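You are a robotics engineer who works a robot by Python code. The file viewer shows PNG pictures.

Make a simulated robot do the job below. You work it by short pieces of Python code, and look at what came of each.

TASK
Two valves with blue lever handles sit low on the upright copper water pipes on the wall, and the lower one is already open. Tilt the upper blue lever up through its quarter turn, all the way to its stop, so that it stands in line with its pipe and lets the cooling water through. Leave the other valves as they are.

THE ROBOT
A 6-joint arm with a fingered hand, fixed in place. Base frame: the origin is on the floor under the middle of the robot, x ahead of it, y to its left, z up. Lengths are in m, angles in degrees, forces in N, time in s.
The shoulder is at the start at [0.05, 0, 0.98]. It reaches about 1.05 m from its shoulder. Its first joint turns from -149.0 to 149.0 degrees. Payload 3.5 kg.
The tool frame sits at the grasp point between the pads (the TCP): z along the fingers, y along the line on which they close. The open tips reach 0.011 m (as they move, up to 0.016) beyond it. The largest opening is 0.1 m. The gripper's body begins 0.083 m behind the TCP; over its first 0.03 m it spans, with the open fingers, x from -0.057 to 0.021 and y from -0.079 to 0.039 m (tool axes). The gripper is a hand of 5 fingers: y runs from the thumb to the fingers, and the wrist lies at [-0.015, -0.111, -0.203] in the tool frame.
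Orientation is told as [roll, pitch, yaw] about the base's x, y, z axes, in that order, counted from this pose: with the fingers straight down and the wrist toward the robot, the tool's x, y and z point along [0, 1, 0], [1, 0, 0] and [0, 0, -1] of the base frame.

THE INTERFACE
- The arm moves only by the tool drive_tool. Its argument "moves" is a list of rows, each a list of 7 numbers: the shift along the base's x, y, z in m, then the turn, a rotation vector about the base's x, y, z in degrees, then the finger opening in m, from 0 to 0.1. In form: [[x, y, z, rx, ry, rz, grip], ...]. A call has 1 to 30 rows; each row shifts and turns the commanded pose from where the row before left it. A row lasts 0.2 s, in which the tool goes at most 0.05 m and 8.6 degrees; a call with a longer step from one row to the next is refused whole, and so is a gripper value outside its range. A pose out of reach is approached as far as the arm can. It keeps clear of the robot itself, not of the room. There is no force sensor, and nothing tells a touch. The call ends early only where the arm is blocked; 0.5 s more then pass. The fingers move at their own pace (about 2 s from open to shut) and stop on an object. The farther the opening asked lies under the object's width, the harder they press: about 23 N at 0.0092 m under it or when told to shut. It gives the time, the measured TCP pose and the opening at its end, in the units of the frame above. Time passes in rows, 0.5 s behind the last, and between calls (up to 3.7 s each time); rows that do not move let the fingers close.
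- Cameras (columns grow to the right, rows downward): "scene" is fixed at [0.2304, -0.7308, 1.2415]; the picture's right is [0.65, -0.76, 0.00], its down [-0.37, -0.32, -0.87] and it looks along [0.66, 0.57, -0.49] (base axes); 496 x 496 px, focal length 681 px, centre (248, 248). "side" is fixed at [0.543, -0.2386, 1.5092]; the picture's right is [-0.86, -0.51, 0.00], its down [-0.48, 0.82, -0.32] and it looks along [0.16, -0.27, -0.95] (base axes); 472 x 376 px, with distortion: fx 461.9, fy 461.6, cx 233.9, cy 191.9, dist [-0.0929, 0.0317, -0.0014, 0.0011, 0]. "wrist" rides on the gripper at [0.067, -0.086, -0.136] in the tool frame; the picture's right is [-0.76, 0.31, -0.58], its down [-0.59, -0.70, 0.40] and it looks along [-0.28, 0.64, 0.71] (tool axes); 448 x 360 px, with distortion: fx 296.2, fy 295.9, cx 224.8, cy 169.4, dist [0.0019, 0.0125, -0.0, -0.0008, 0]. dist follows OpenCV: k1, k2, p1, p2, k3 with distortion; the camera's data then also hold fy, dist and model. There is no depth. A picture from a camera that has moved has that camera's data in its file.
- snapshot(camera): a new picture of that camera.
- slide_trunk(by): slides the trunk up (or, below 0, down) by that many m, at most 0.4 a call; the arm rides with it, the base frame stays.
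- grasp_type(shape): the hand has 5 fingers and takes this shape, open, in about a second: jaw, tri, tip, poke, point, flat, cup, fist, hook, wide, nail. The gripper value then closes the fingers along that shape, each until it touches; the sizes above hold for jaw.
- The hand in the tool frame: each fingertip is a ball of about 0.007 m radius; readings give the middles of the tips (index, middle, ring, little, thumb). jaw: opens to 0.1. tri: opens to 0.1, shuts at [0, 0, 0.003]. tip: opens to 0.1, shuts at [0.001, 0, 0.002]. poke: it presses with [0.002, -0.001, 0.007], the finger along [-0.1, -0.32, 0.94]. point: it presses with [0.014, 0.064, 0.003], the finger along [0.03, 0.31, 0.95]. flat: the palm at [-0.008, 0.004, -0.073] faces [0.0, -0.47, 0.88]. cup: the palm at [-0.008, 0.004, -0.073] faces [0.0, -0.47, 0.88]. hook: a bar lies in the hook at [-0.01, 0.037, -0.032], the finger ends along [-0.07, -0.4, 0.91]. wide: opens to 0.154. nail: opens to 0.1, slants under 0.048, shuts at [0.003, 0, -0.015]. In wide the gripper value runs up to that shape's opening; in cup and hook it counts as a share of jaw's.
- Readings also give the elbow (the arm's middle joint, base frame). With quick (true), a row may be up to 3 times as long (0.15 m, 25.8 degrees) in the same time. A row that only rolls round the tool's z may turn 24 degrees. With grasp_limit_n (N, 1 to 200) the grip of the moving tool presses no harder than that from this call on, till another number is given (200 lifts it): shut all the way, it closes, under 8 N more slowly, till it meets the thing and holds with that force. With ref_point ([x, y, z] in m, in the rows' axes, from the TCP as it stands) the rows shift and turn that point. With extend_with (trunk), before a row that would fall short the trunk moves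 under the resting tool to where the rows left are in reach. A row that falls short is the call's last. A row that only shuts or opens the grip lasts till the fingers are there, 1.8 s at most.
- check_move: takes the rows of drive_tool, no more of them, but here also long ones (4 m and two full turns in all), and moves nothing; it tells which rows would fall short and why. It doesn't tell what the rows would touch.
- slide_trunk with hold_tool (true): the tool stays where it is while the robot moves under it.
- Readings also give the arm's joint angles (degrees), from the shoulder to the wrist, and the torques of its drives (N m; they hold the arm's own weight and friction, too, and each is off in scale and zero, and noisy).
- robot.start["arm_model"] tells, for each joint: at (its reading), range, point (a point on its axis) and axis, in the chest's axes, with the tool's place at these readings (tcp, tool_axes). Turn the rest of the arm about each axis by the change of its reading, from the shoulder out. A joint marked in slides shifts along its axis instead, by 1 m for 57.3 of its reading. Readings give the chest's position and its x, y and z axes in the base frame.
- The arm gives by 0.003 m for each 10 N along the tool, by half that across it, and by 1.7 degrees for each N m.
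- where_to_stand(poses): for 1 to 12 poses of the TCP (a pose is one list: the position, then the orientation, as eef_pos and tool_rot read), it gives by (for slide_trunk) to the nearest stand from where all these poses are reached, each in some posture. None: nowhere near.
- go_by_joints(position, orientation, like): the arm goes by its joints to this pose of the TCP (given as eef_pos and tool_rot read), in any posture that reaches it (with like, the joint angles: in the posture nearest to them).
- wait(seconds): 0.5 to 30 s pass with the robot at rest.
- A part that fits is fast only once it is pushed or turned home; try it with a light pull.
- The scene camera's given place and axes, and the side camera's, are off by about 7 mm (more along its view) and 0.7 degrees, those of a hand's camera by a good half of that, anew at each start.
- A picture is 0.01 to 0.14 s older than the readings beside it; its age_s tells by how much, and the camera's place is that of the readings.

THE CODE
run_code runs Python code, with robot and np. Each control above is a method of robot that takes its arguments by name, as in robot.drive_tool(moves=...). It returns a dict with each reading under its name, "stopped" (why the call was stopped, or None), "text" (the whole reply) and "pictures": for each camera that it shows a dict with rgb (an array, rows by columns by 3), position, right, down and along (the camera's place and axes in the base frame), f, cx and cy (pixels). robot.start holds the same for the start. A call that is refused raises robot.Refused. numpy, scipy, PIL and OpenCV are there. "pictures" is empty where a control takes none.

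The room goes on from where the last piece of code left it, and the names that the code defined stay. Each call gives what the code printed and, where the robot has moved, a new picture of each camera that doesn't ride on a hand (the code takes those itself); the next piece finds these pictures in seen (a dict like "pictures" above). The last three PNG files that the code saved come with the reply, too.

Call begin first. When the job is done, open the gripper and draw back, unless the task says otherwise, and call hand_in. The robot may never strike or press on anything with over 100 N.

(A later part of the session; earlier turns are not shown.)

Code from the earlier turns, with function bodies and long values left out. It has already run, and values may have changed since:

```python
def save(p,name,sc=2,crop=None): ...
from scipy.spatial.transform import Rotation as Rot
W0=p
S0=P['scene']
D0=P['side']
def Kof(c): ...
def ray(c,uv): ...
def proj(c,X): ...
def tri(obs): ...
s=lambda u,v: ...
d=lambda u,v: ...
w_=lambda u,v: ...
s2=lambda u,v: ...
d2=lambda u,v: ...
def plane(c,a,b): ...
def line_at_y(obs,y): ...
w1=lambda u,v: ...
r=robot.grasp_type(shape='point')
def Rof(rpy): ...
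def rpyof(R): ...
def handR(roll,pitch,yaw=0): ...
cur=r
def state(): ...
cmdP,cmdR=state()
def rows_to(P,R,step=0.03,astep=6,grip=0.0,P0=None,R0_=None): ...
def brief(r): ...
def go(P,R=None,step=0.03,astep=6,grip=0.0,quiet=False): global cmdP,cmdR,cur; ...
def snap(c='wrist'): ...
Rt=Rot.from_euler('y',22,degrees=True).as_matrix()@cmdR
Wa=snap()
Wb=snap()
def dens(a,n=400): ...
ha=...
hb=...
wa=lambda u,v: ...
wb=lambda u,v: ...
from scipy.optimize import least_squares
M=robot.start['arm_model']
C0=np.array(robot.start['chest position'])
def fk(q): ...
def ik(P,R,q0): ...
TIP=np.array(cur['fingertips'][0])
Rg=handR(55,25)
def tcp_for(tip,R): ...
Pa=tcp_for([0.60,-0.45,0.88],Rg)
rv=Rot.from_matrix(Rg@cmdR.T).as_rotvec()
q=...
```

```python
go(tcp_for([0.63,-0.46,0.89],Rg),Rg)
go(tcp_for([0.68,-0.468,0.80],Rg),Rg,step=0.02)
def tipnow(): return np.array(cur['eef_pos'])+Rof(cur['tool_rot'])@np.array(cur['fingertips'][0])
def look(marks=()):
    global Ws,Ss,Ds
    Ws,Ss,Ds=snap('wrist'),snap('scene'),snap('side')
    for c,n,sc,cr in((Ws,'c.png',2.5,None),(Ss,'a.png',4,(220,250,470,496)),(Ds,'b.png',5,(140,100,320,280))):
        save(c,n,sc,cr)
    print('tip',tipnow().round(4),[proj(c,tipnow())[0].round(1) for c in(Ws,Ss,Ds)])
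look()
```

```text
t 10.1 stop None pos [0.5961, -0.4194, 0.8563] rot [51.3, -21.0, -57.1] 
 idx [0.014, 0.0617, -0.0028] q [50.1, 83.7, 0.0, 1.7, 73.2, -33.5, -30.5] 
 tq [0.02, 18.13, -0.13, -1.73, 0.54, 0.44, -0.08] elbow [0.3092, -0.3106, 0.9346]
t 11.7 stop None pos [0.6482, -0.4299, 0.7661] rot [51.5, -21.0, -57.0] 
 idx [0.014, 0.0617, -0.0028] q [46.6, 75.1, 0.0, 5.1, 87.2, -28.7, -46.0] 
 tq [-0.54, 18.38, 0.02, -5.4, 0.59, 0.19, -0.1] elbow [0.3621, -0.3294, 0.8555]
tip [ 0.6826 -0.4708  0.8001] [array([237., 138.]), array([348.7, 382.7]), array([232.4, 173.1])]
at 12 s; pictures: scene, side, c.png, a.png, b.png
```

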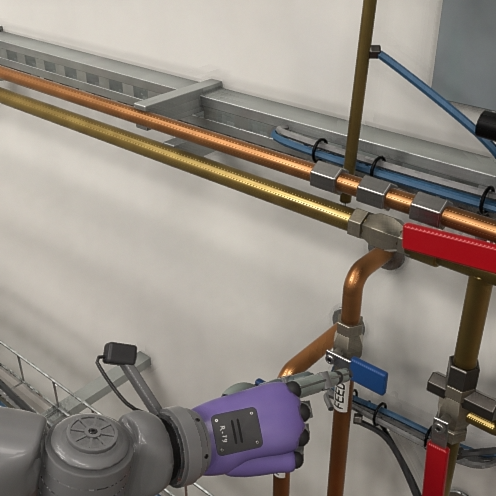

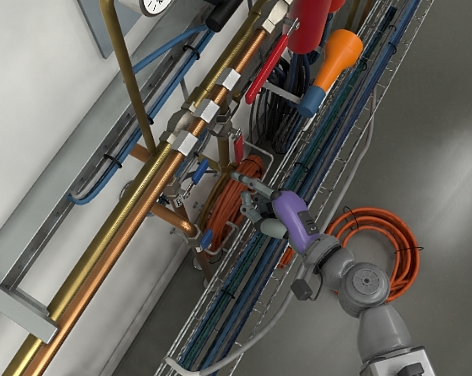

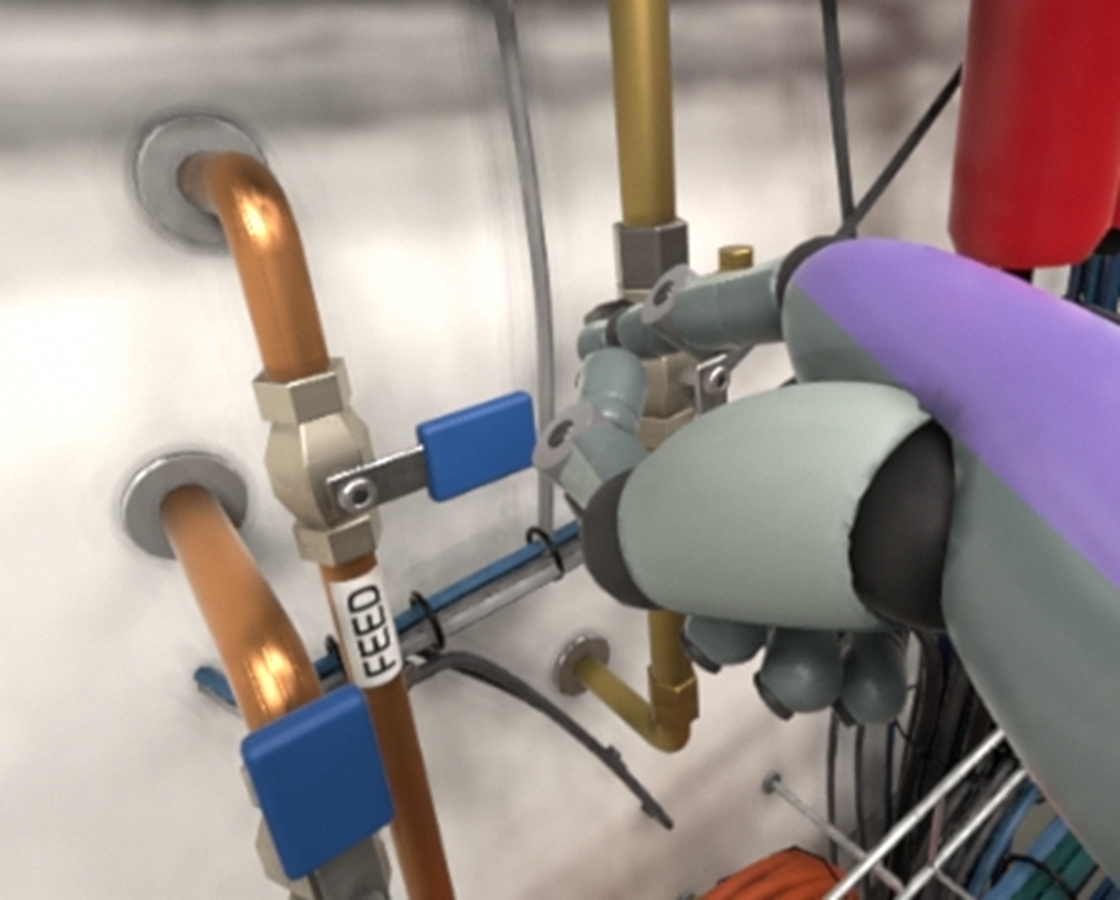

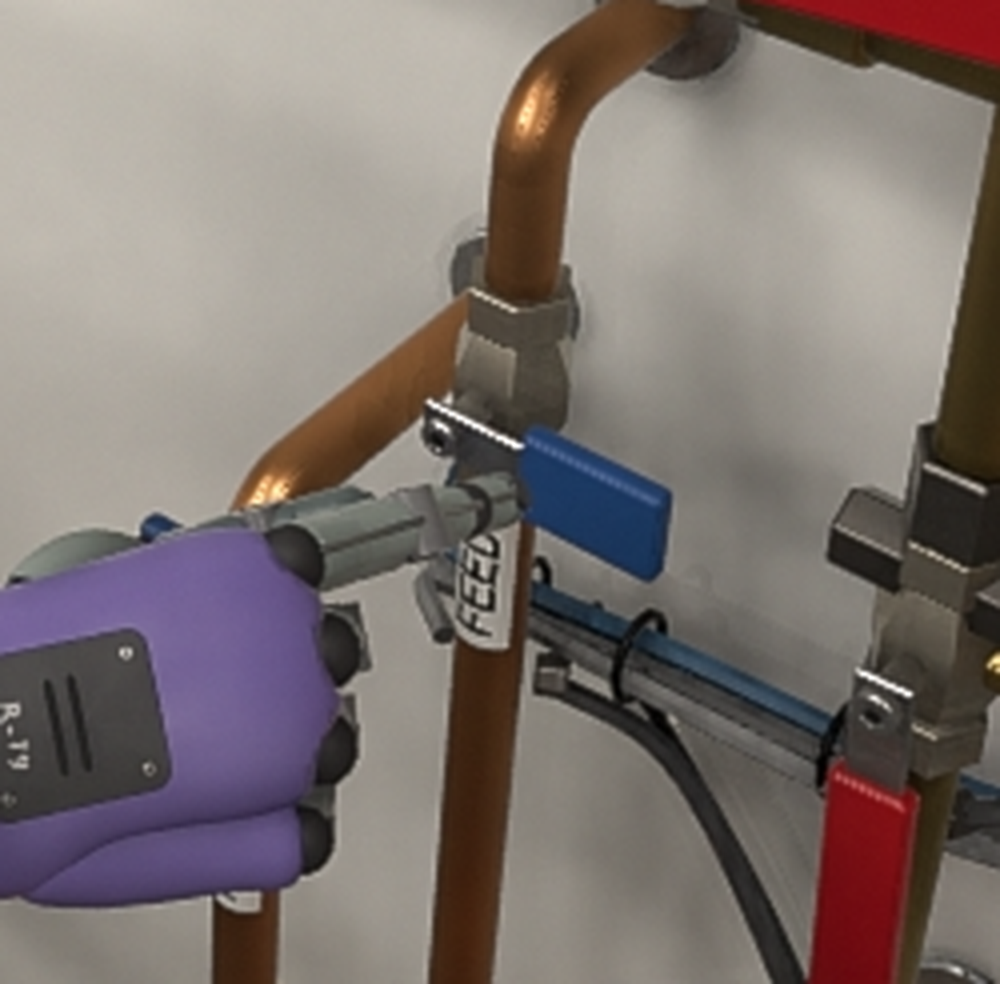

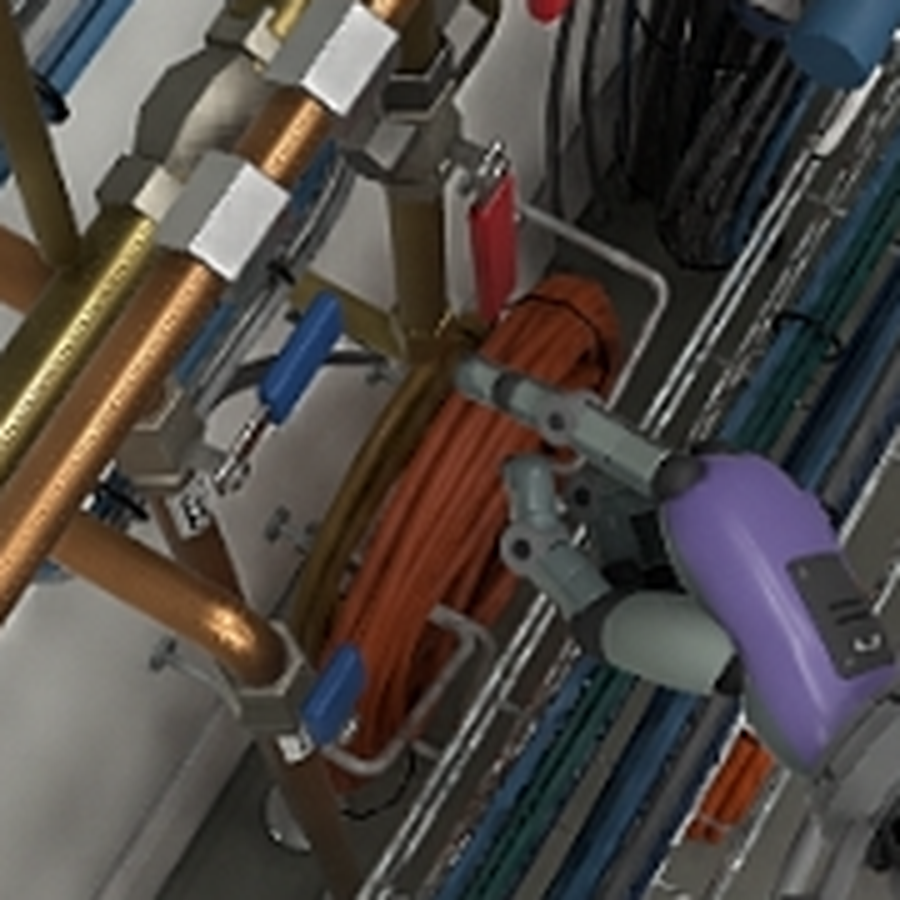

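```python
def corr(c,du,dv):
    c=dict(c);c['cx']+=du;c['cy']+=dv;return c
offS=np.array([344.5,373.7])-proj(Ss,tipnow())[0];offD=np.array([235.1,175.5])-proj(Ds,tipnow())[0];offW=np.array([238.7,136.3])-proj(Ws,tipnow())[0]
print(offS,offD,offW)
Sc=corr(S0,*offS);Dc=corr(D0,*offD)
sc_=lambda u,v:(Sc,(220+u/4-.5,250+v/4-.5))
dc_=lambda u,v:(Dc,(140+u/5-.5,100+v/5-.5))
W2=Ws
for k in(0,1):
    Wc=corr(W2,*(offW*k));W0c=corr(W0,*(offW*k));Wac=corr(Wa,*(offW*k))
    wc=lambda u,v:(Wc,(u/2.5-.5,v/2.5-.5))
    print('pivot',tri([sc_(438,436),dc_(235,478),wc(357,494)]))
    print('pivot wrist only',tri([(W0c,(153.5,133.5)),(Wac,(256,52)),wc(357,494)]))
    print('tip top',tri([sc_(665,492),dc_(328,298),wc(527,394)]))
    print('root top',tri([sc_(532,430),dc_(268,385),wc(420,426)]))
    print('tip bot',tri([sc_(655,578),wc(538,462)]))
    print('ret top -y corner',tri([(Sc,(230+188/4-.5,260+512/4-.5)),dc_(352,650),wc(355,688)]))
    print('red pivot',tri([sc_(872,710),dc_(498,160),wc(717,377)]))
```

```text
[-4.19973327 -8.95452193] [2.66170531 2.40114504] [ 1.70699816 -1.70368592]
pivot (array([ 0.7456, -0.4139,  0.7507]), [[0.7, -1.3], [0.7, -0.2], [-0.8, 1.7]])
pivot wrist only (array([ 0.7495, -0.4128,  0.7512]), [[0.8, 1.0], [0.3, 1.0], [-3.9, 0.1]])
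tip top (array([ 0.7485, -0.4831,  0.7654]), [[0.9, 0.1], [1.1, -0.1], [-2.4, 0.3]])
root top (array([ 0.7492, -0.4424,  0.7657]), [[1.7, -1.2], [0.3, 1.1], [0.3, 0.5]])
tip bot (array([ 0.7449, -0.4842,  0.7384]), [[-0.0, 0.2], [-0.2, -0.2]])
ret top -y corner (array([ 0.6839, -0.3859,  0.7308]), [[-1.2, 0.7], [-0.2, -0.7], [-0.7, -0.4]])
red pivot (array([ 0.7246, -0.5591,  0.7561]), [[4.0, -0.8], [0.9, 2.2], [-1.2, -0.5]])
pivot (array([ 0.7462, -0.4133,  0.7497]), [[0.5, -1.1], [0.3, 0.1], [0.2, 1.1]])
pivot wrist only (array([ 0.7452, -0.4115,  0.7517]), [[0.3, 0.5], [0.2, 0.5], [-2.0, 0.1]])
tip top (array([ 0.7494, -0.4826,  0.7642]), [[0.8, 0.4], [0.6, 0.2], [-1.5, -0.3]])
root top (array([ 0.7498, -0.4419,  0.7647]), [[1.5, -0.9], [-0.1, 1.4], [1.3, -0.1]])
tip bot (array([ 0.747 , -0.4832,  0.7363]), [[-0.0, 0.3], [-0.3, -0.3]])
ret top -y corner (array([ 0.6842, -0.3854,  0.7301]), [[-1.4, 0.9], [-0.5, -0.5], [0.4, -1.2]])
red pivot (array([ 0.7256, -0.5588,  0.7547]), [[4.0, -0.4], [0.3, 2.5], [-0.4, -1.0]])
at 12 s; pictures: none, as the robot has not moved
```

```python
W0c=corr(W0,*offW);Wac=corr(Wa,*offW);Wbc=corr(Wb,*offW)
print(W0['position'],Wa['position'],Wb['position'])
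for q in [(5,672),(50,690),(100,712)]:
    o,v=ray(W0c,np.array(q)/2-.5);best=[]
    for z in np.arange(0.4,0.9,0.002):
        X=o+v*(z-o[2])/v[2]
        best.append((np.linalg.norm(ha-proj(Wac,X),axis=1).min()+np.linalg.norm(hb-proj(Wbc,X),axis=1).min(),X))
    e,X=min(best,key=lambda a:a[0]);print('W0',q,round(e,1),X.round(3))
for q in [(420,900),(490,936),(600,875),(690,800),(780,650),(840,510),(880,440),(925,340)]:
    o,v=ray(Dc,np.array(q)/2.5-.5);best=[]
    for z in np.arange(0.4,0.9,0.002):
        X=o+v*(z-o[2])/v[2]
        best.append((np.linalg.norm(ha-proj(Wac,X),axis=1).min()+np.linalg.norm(hb-proj(Wbc,X),axis=1).min(),X))
    e,X=min(best,key=lambda a:a[0]);print(q,round(e,1),X.round(3))
for q in [(226,225),(245,280),(285,350),(320,400),(370,445)]:
    o,v=ray(Wbc,np.array(q)/2-.5);best=[]
    for z in np.arange(0.4,0.9,0.002):
        X=o+v*(z-o[2])/v[2]
        best.append((np.linalg.norm(ha-proj(Wac,X),axis=1).min(),X))
    e,X=min(best,key=lambda a:a[0]);print('ab',q,round(e,1),X.round(3))
save(W0,'a.png',5,(0,240,180,360))
```

```text
[ 0.4945 -0.3995  1.066 ] [ 0.4414 -0.3531  1.107 ] [ 0.441  -0.2135  1.1101]
W0 (5, 672) 0.7 [ 0.501 -0.416  0.588]
W0 (50, 690) 0.7 [ 0.501 -0.442  0.59 ]
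W0 (100, 712) 0.9 [ 0.501 -0.474  0.59 ]
(420, 900) 1.5 [ 0.652 -0.147  0.528]
(490, 936) 0.8 [ 0.586 -0.156  0.576]
(600, 875) 0.9 [ 0.537 -0.238  0.582]
(690, 800) 1.2 [ 0.505 -0.322  0.596]
(780, 650) 0.8 [ 0.5   -0.46   0.596]
(840, 510) 1.5 [ 0.509 -0.616  0.528]
(880, 440) 0.5 [ 0.507 -0.696  0.526]
(925, 340) 1.8 [ 0.511 -0.882  0.4  ]
ab (226, 225) 0.2 [ 0.587 -0.154  0.574]
ab (245, 280) 0.2 [ 0.56  -0.194  0.562]
ab (285, 350) 0.1 [ 0.53  -0.259  0.558]
ab (320, 400) 0.1 [ 0.514 -0.316  0.53 ]
ab (370, 445) 1.1 [ 0.519 -0.42   0.404]
at 12 s; pictures: a.png
```

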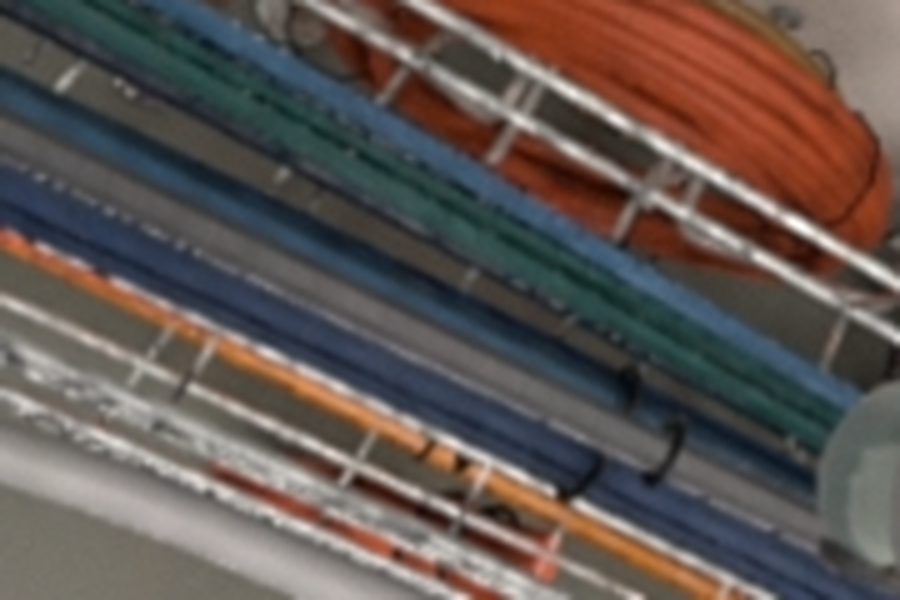

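```python
go(tcp_for([0.685,-0.471,0.74],Rg),step=0.015)
go(tcp_for([0.725,-0.471,0.710],Rg),step=0.01)
look()
```

```text
t 13.1 stop None pos [0.6506, -0.4307, 0.706] rot [51.5, -21.0, -57.0] 
 idx [0.014, 0.0617, -0.0028] q [46.5, 69.6, 0.0, 6.3, 97.2, -28.9, -57.5] 
 tq [-0.09, 19.01, 0.09, -7.33, 0.5, -0.11, -0.06] elbow [0.3663, -0.3354, 0.807]
t 14.8 stop None pos [0.6889, -0.4298, 0.6748] rot [51.4, -21.1, -57.1] 
 idx [0.014, 0.0617, -0.0028] q [43.6, 67.8, 0.0, 8.4, 102.4, -26.4, -62.1] 
 tq [-0.35, 20.48, 0.17, -7.5, 0.41, -0.29, -0.03] elbow [0.4026, -0.3341, 0.7829]
tip [ 0.7232 -0.4707  0.7088] [array([236.6, 143.1]), array([363.4, 428.9]), array([213.6, 180.4])]
at 15 s; pictures: scene, side, c.png, a.png, b.png
```

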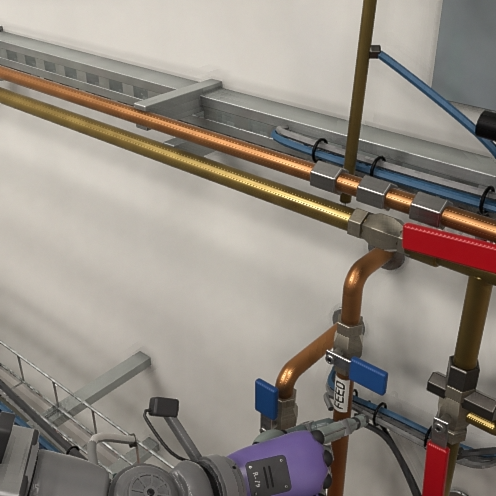

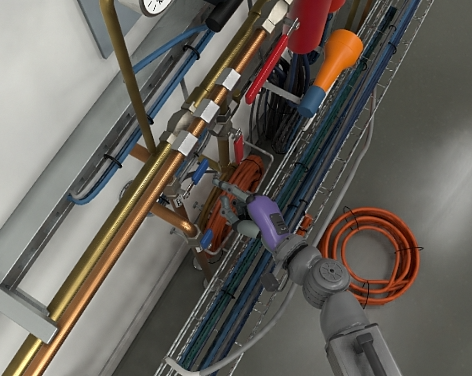

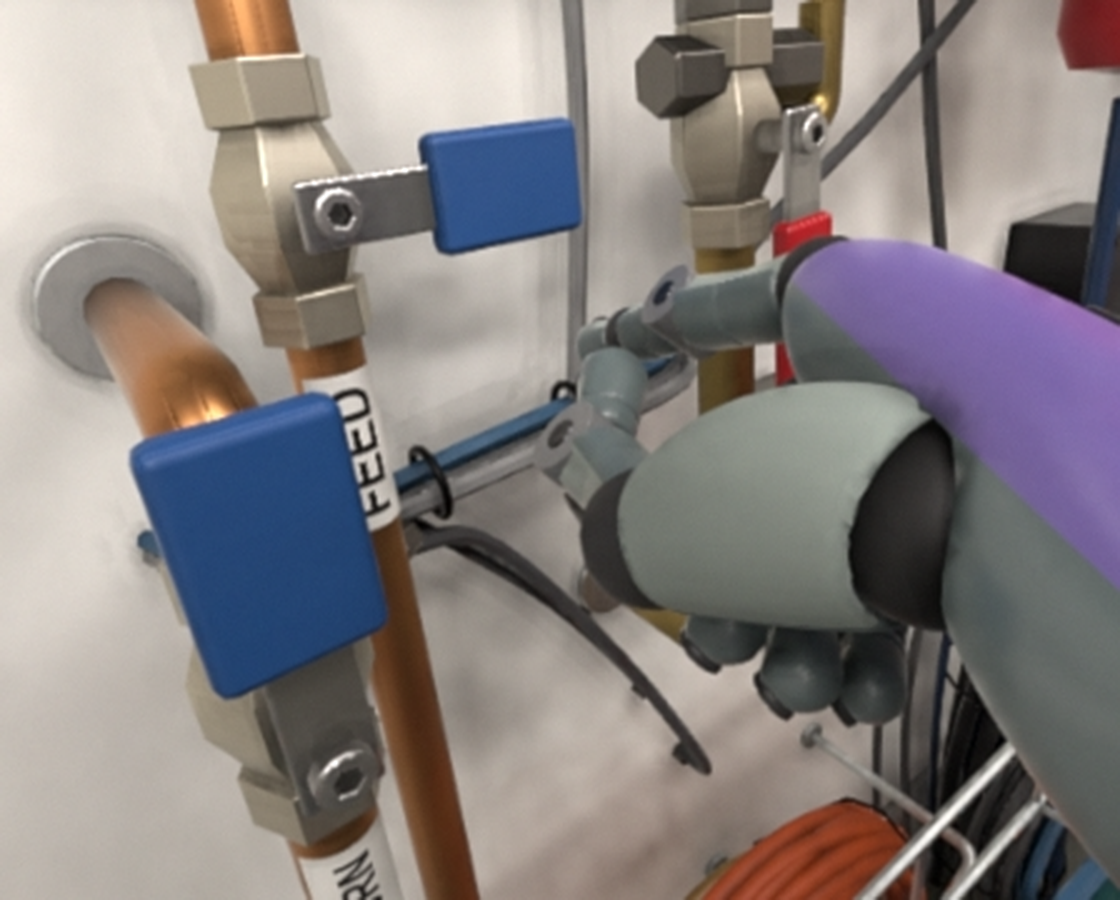

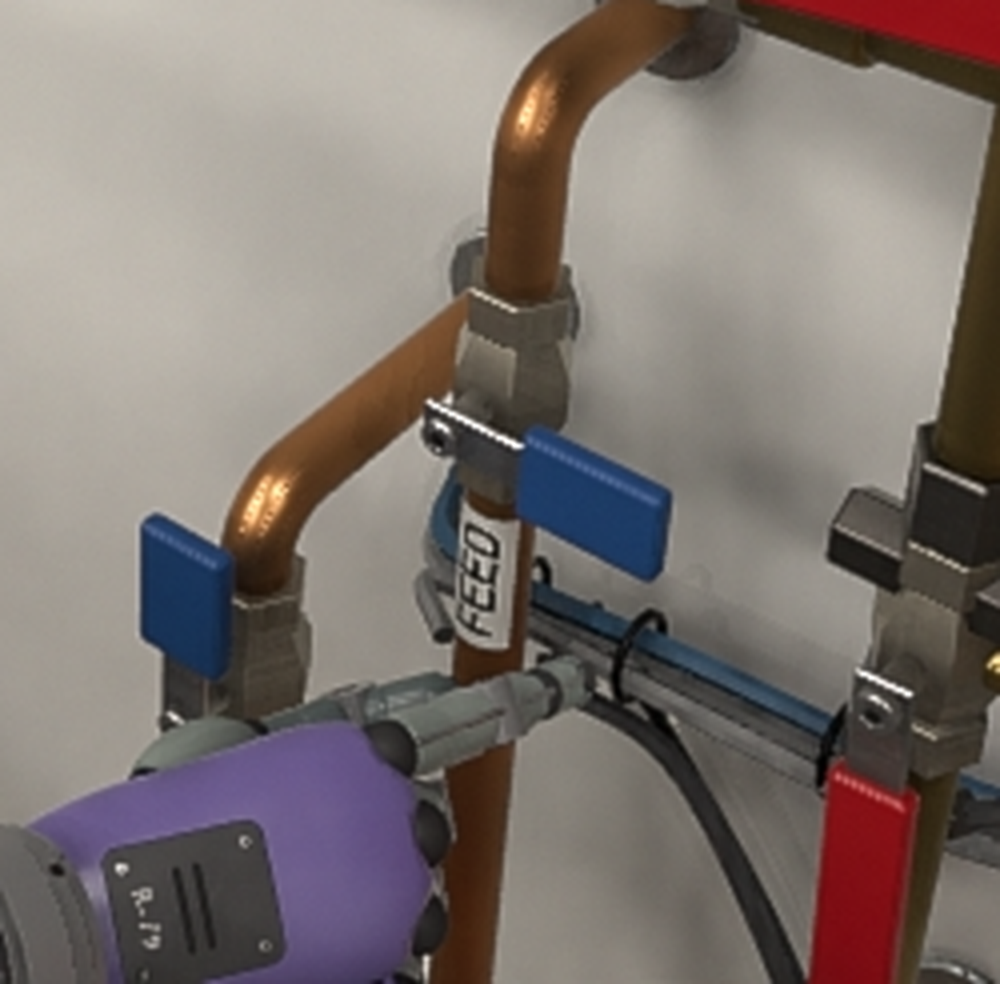

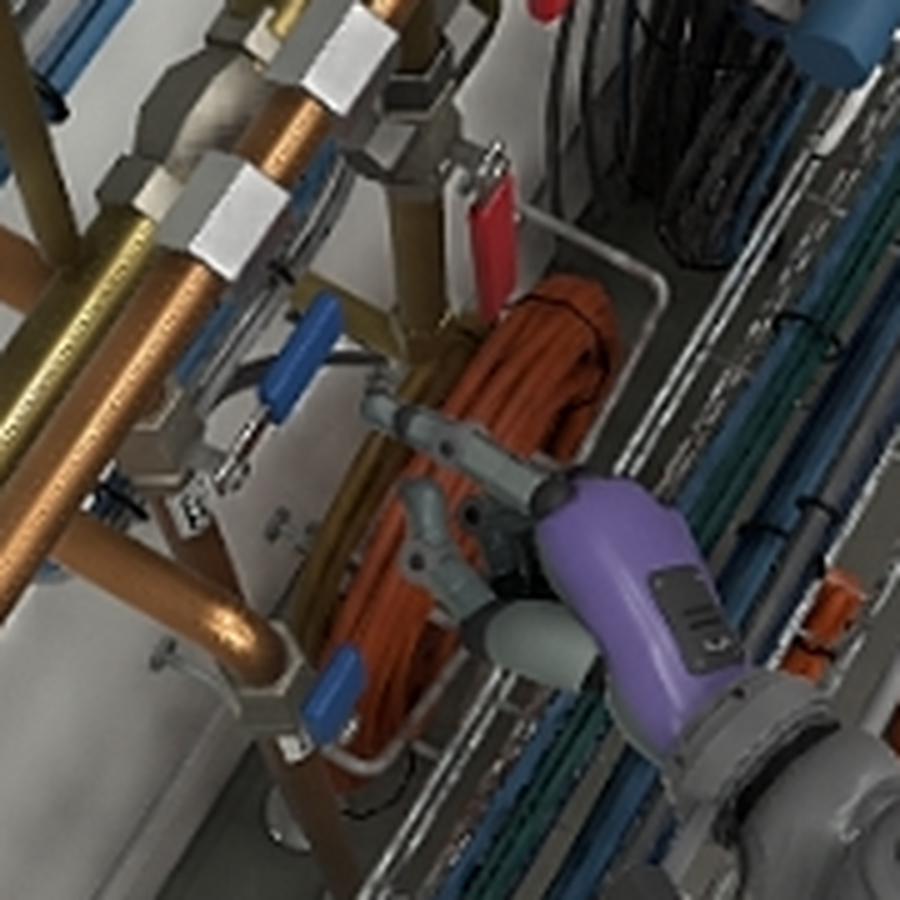

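```python
W3=Ws
for W_ in (W2,W3): print({k:v for k,v in W_.items() if k in('position','right','down','along')})
Rn=Rof(cur['tool_rot']);print(Rn.T@(W3['position']-cur['eef_pos']),Rn.T@W3['right'],Rn.T@W3['down'],Rn.T@W3['along'])
offW3=np.array([238.7,136.3])-proj(W3,tipnow())[0]
for k in (0,1):
    W3c=corr(W3,*(k*offW3));W2c=corr(W2,*(k*offW))
    a2=lambda u,v:(W2c,(u/2.5-.5,v/2.5-.5));a3=lambda u,v:(W3c,(u/2.5-.5,v/2.5-.5))
    print('pivot',tri([sc_(438,436),dc_(235,478),a2(357,494),a3(339,212)]),tri([a2(357,494),a3(339,212)]))
    print('tip top',tri([sc_(665,492),dc_(328,298),a2(527,394),a3(570,120)]))
    print('tip bot',tri([sc_(655,578),a2(538,462),a3(580,224)]))
    print('root bot',tri([sc_(520,520),a2(437,500),a3(443,252)]))
print('finger',tri([sc_(568,680),dc_(380,408)]),tipnow())
```

```text
{'position': array([ 0.5231, -0.356 ,  0.8611]), 'right': array([-0.5733, -0.8122, -0.1076]), 'down': array([-0.2643,  0.3077, -0.9141]), 'along': array([ 0.7755, -0.4955, -0.3911])}
{'position': array([ 0.5662, -0.3582,  0.773 ]), 'right': array([-0.5738, -0.8121, -0.1058]), 'down': array([-0.2671,  0.3077, -0.9132]), 'along': array([ 0.7742, -0.4958, -0.3935])}
[ 0.06725485 -0.0829135  -0.13574692] [-0.75705954  0.30727475 -0.57653237] [-0.58797148 -0.70513326  0.39627334] [-0.28481329  0.63904535  0.71452639]
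pivot (array([ 0.7437, -0.4146,  0.7535]), [[0.4, -2.1], [1.7, -0.5], [0.1, -0.8], [-2.8, 4.7]]) (array([ 0.735 , -0.413 ,  0.7568]), [[1.2, -0.1], [-1.8, -0.0]])
tip top (array([ 0.7465, -0.4837,  0.7676]), [[0.6, -0.3], [2.2, -0.3], [-1.0, -1.6], [-4.1, 3.2]])
tip bot (array([ 0.7431, -0.4844,  0.7403]), [[-0.5, -0.2], [0.7, -1.5], [-0.6, 1.9]])
root bot (array([ 0.743 , -0.4419,  0.7398]), [[-0.6, -2.6], [1.3, -0.2], [1.8, 3.1]])
pivot (array([ 0.7452, -0.4138,  0.7511]), [[0.4, -1.4], [0.8, -0.1], [0.9, -0.1], [-2.1, 2.2]]) (array([ 0.7416, -0.4131,  0.7527]), [[1.2, -0.1], [-1.7, -0.0]])
tip top (array([ 0.7483, -0.4832,  0.7648]), [[0.9, 0.7], [1.3, 0.1], [-0.4, -0.9], [-3.7, 0.7]])
tip bot (array([ 0.746 , -0.4836,  0.7368]), [[-0.1, 0.6], [0.5, -0.5], [-1.3, -0.0]])
root bot (array([ 0.746 , -0.4408,  0.7364]), [[-0.2, -2.1], [1.1, 0.7], [1.1, 1.3]])
finger (array([ 0.7258, -0.4725,  0.709 ]), [[0.3, -0.2], [0.0, 0.2]]) [ 0.72318202 -0.47074046  0.70884926]
at 15 s; pictures: none, as the robot has not moved
```

```python
go(tcp_for([0.761,-0.470,0.709],Rg),step=0.006)
go(tcp_for([0.761,-0.470,0.717],Rg),step=0.004)
look()
```

```text
t 16.7 stop None pos [0.726, -0.4301, 0.6749] rot [51.4, -21.1, -57.1] 
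 idx [0.014, 0.0617, -0.0028] q [41.2, 68.7, 0.0, 9.8, 102.5, -24.1, -61.2] 
 tq [-0.26, 21.27, 0.19, -8.02, 0.49, -0.2, -0.14] elbow [0.4363, -0.3399, 0.7797]
t 17.5 stop None pos [0.7256, -0.4304, 0.6823] rot [51.4, -21.1, -57.1] 
 idx [0.014, 0.0617, -0.0028] q [41.2, 69.3, 0.0, 9.6, 101.1, -23.9, -59.7] 
 tq [-0.42, 21.37, -0.12, -7.32, 0.46, -0.21, -0.1] elbow [0.4348, -0.3399, 0.7862]
tip [ 0.7599 -0.4713  0.7163] [array([238. , 141.7]), array([382.3, 406. ]), array([196.6, 169.2])]
at 18 s; pictures: scene, side, c.png, a.png, b.png
```

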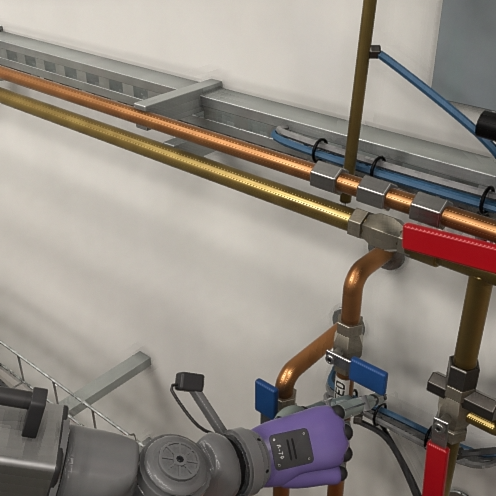

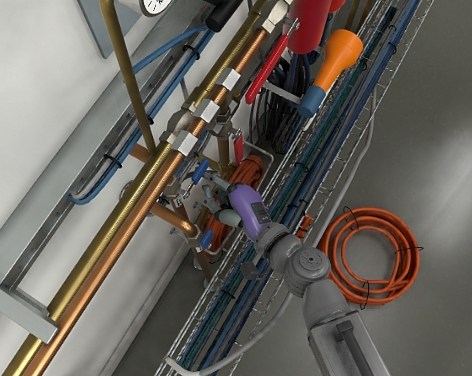

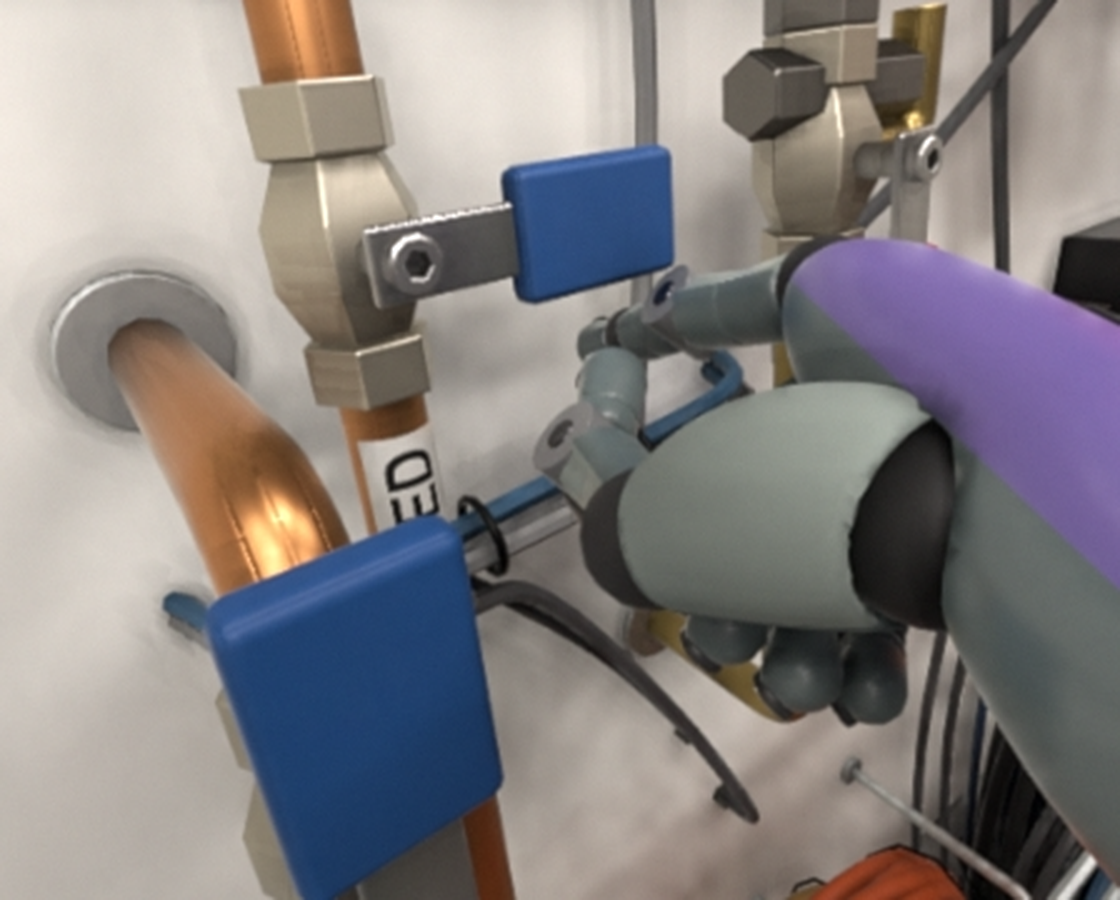

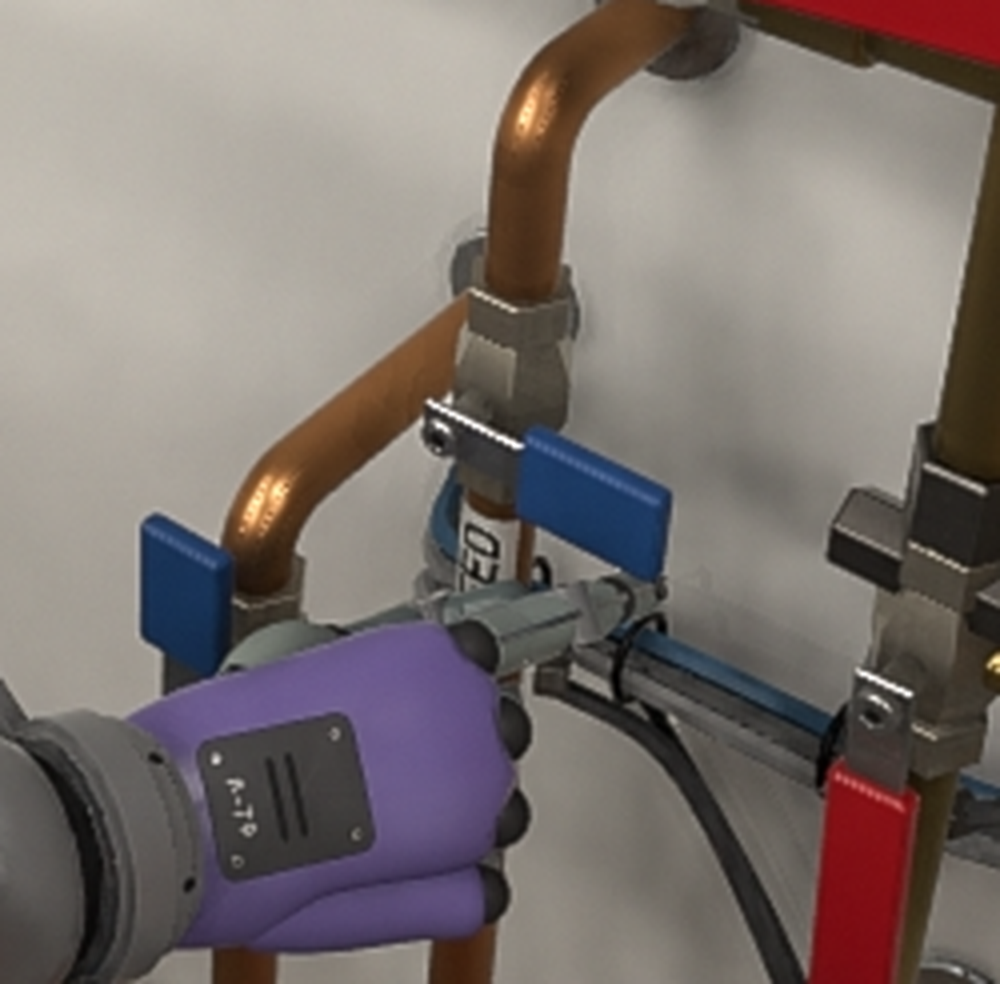

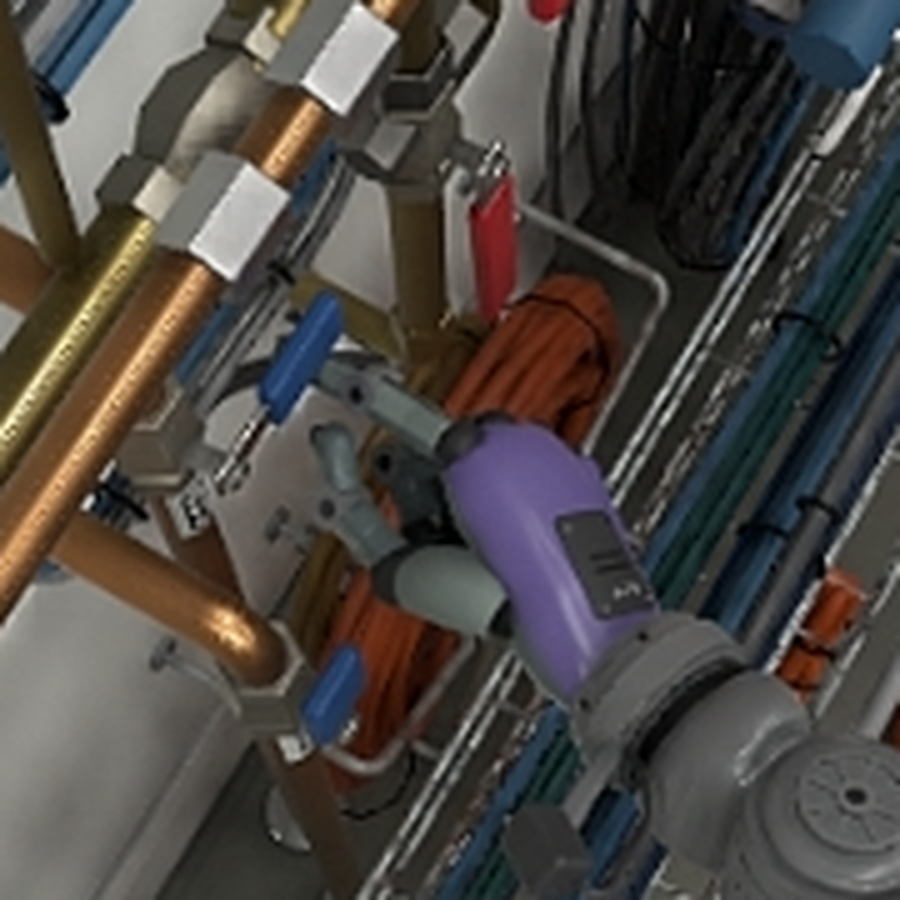

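```python
PV=np.array([-0.413,0.751])
def arc_tip(th,r=0.057,h=0.022,x=0.762):
    t=np.radians(th);c=PV+r*np.array([-np.cos(t),np.sin(t)])-h*np.array([np.sin(t),np.cos(t)])
    return np.array([x,c[0],c[1]-0.005])
def arc(ths,**k):
    global cur,cmdP
    rows=[];P_=cmdP.copy()
    for th in ths:
        N=tcp_for(arc_tip(th,**k),cmdR);rows.append([*map(float,N-P_),0,0,0,0.0]);P_=N
    cur=robot.drive_tool(moves=rows);cmdP=P_;brief(cur)
    print('cmd tip',(cmdP+cmdR@TIP).round(4),'meas',tipnow().round(4))
arc(np.arange(-4,20.1,2))
look()
```

```text
t 20.6 stop None pos [0.7264, -0.4345, 0.7073] rot [51.7, -20.5, -57.6] 
 idx [0.0138, 0.065, -0.0046] q [41.4, 71.5, 0.0, 9.3, 95.7, -23.6, -53.3] 
 tq [-3.11, 29.98, 0.24, -6.45, 1.04, -0.98, -0.29] elbow [0.4368, -0.3393, 0.809]
cmd tip [ 0.762  -0.4741  0.7448] meas [ 0.7606 -0.4792  0.7429]
tip [ 0.7606 -0.4792  0.7429] [array([239.8, 138.2]), array([391.3, 390.4]), array([197.4, 160.1])]
at 21 s; pictures: scene, side, c.png, a.png, b.png
```

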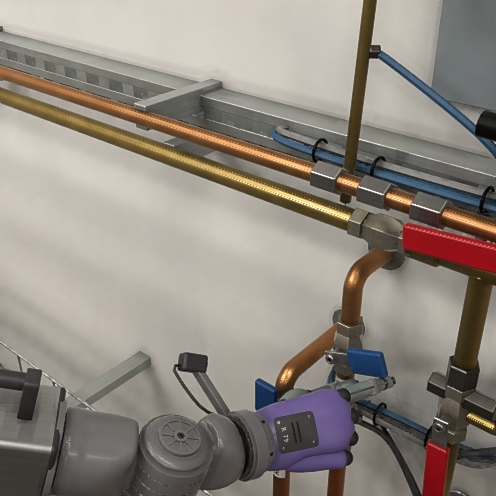

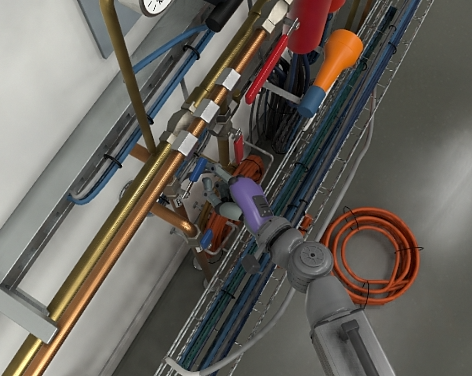

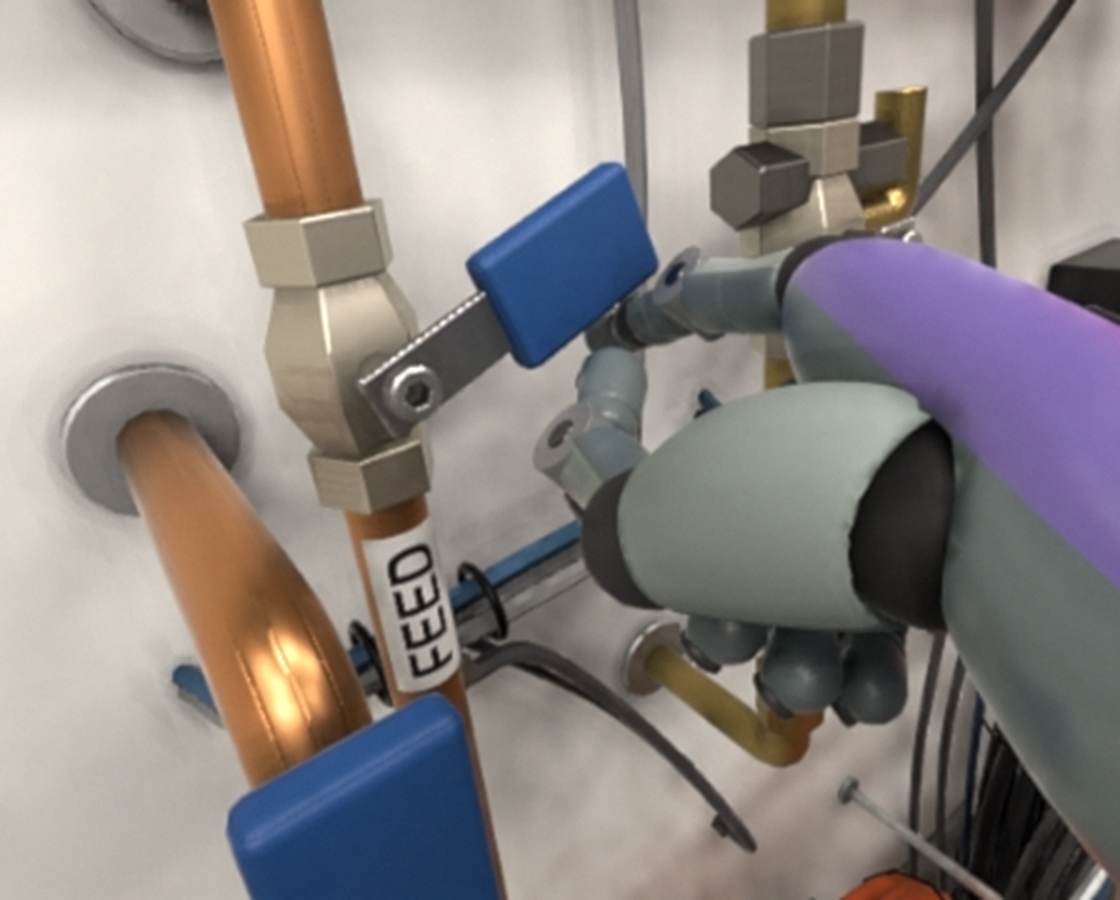

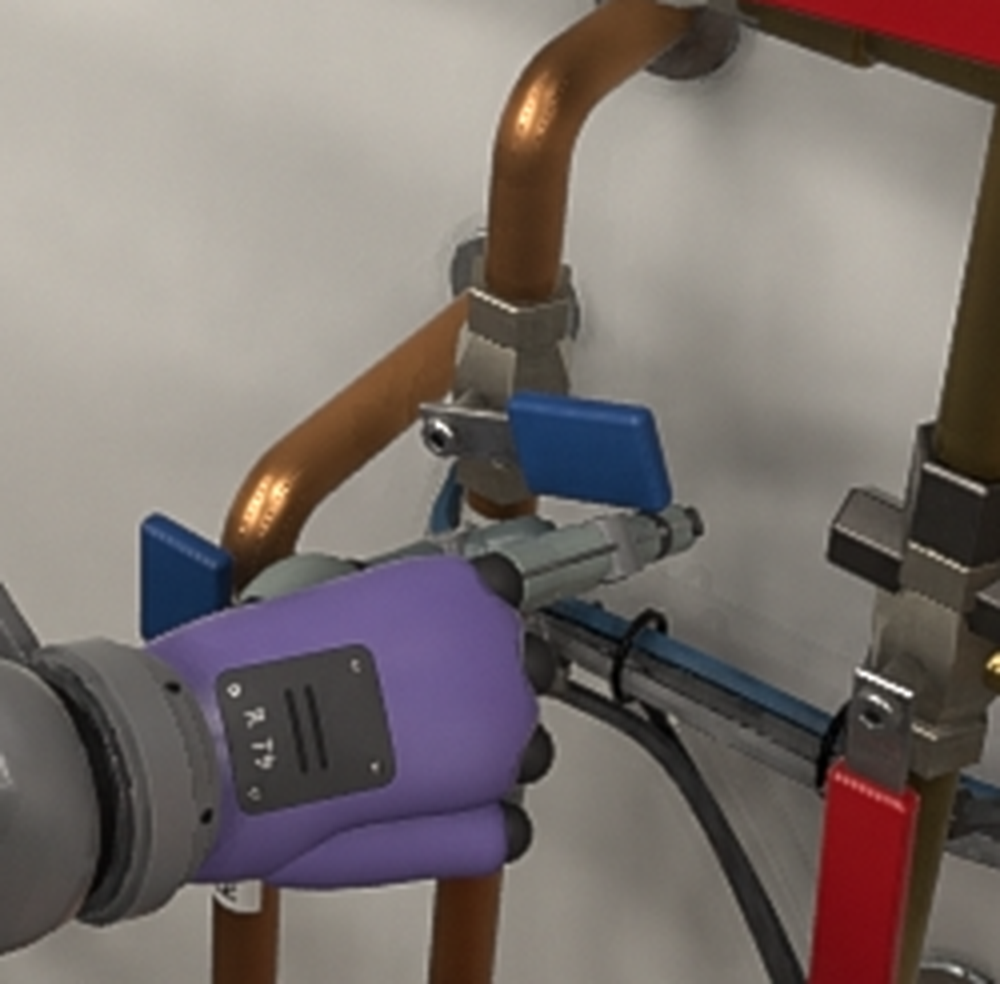

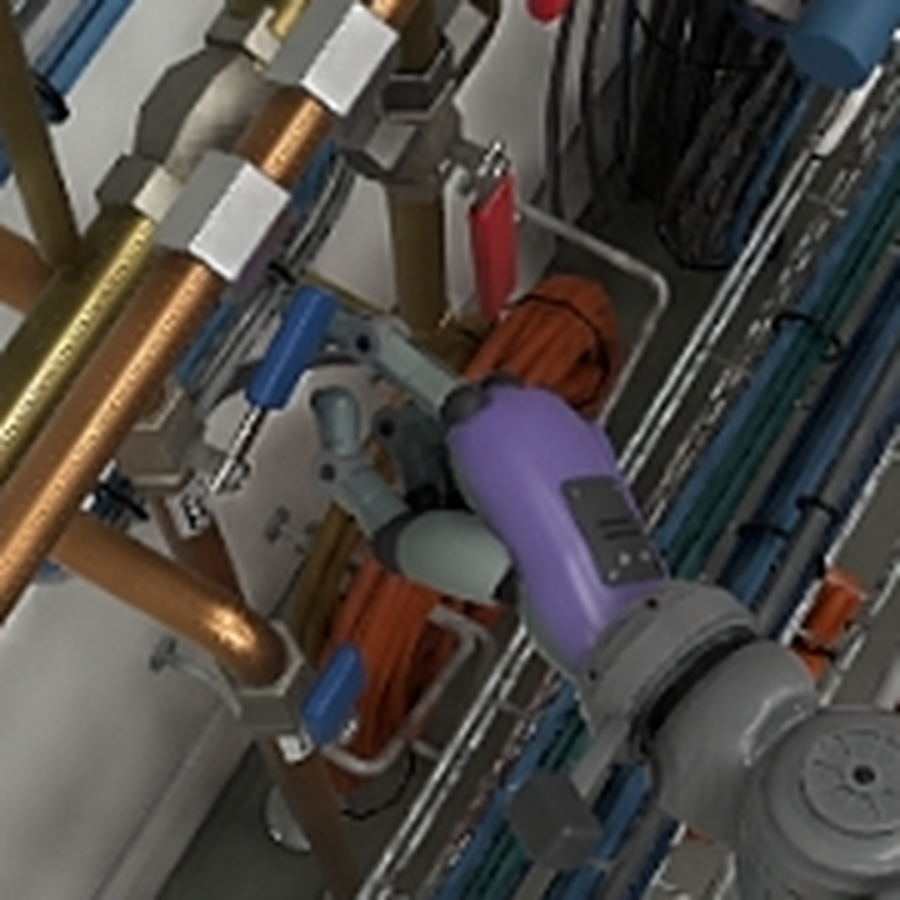

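```python
arc([22],r=0.055)
arc(np.arange(24,50.1,2),r=0.053)
look()
```

```text
t 21.3 stop None pos [0.7266, -0.4346, 0.7088] rot [51.8, -20.3, -57.6] 
 idx [0.0139, 0.0658, -0.0054] q [41.4, 71.7, 0.0, 9.2, 95.2, -23.4, -52.6] 
 tq [-5.16, 28.78, 0.15, -9.2, 0.69, -1.84, -0.36] elbow [0.4355, -0.3397, 0.8123]
cmd tip [ 0.762  -0.4722  0.7462] meas [ 0.7607 -0.4802  0.745 ]
t 24.4 stop None pos [0.7267, -0.428, 0.7367] rot [51.8, -20.0, -57.7] 
 idx [0.0135, 0.0617, -0.0025] q [40.8, 74.0, 0.0, 8.5, 90.0, -22.7, -46.6] 
 tq [-7.73, 26.38, 0.15, -9.43, 0.64, -2.41, -0.44] elbow [0.4324, -0.331, 0.8339]
cmd tip [ 0.762  -0.4639  0.7725] meas [ 0.7609 -0.4701  0.7692]
tip [ 0.7609 -0.4701  0.7692] [array([239.5, 142.2]), array([386.5, 367.7]), array([193.4, 158.4])]
at 24 s; pictures: scene, side, c.png, a.png, b.png
```

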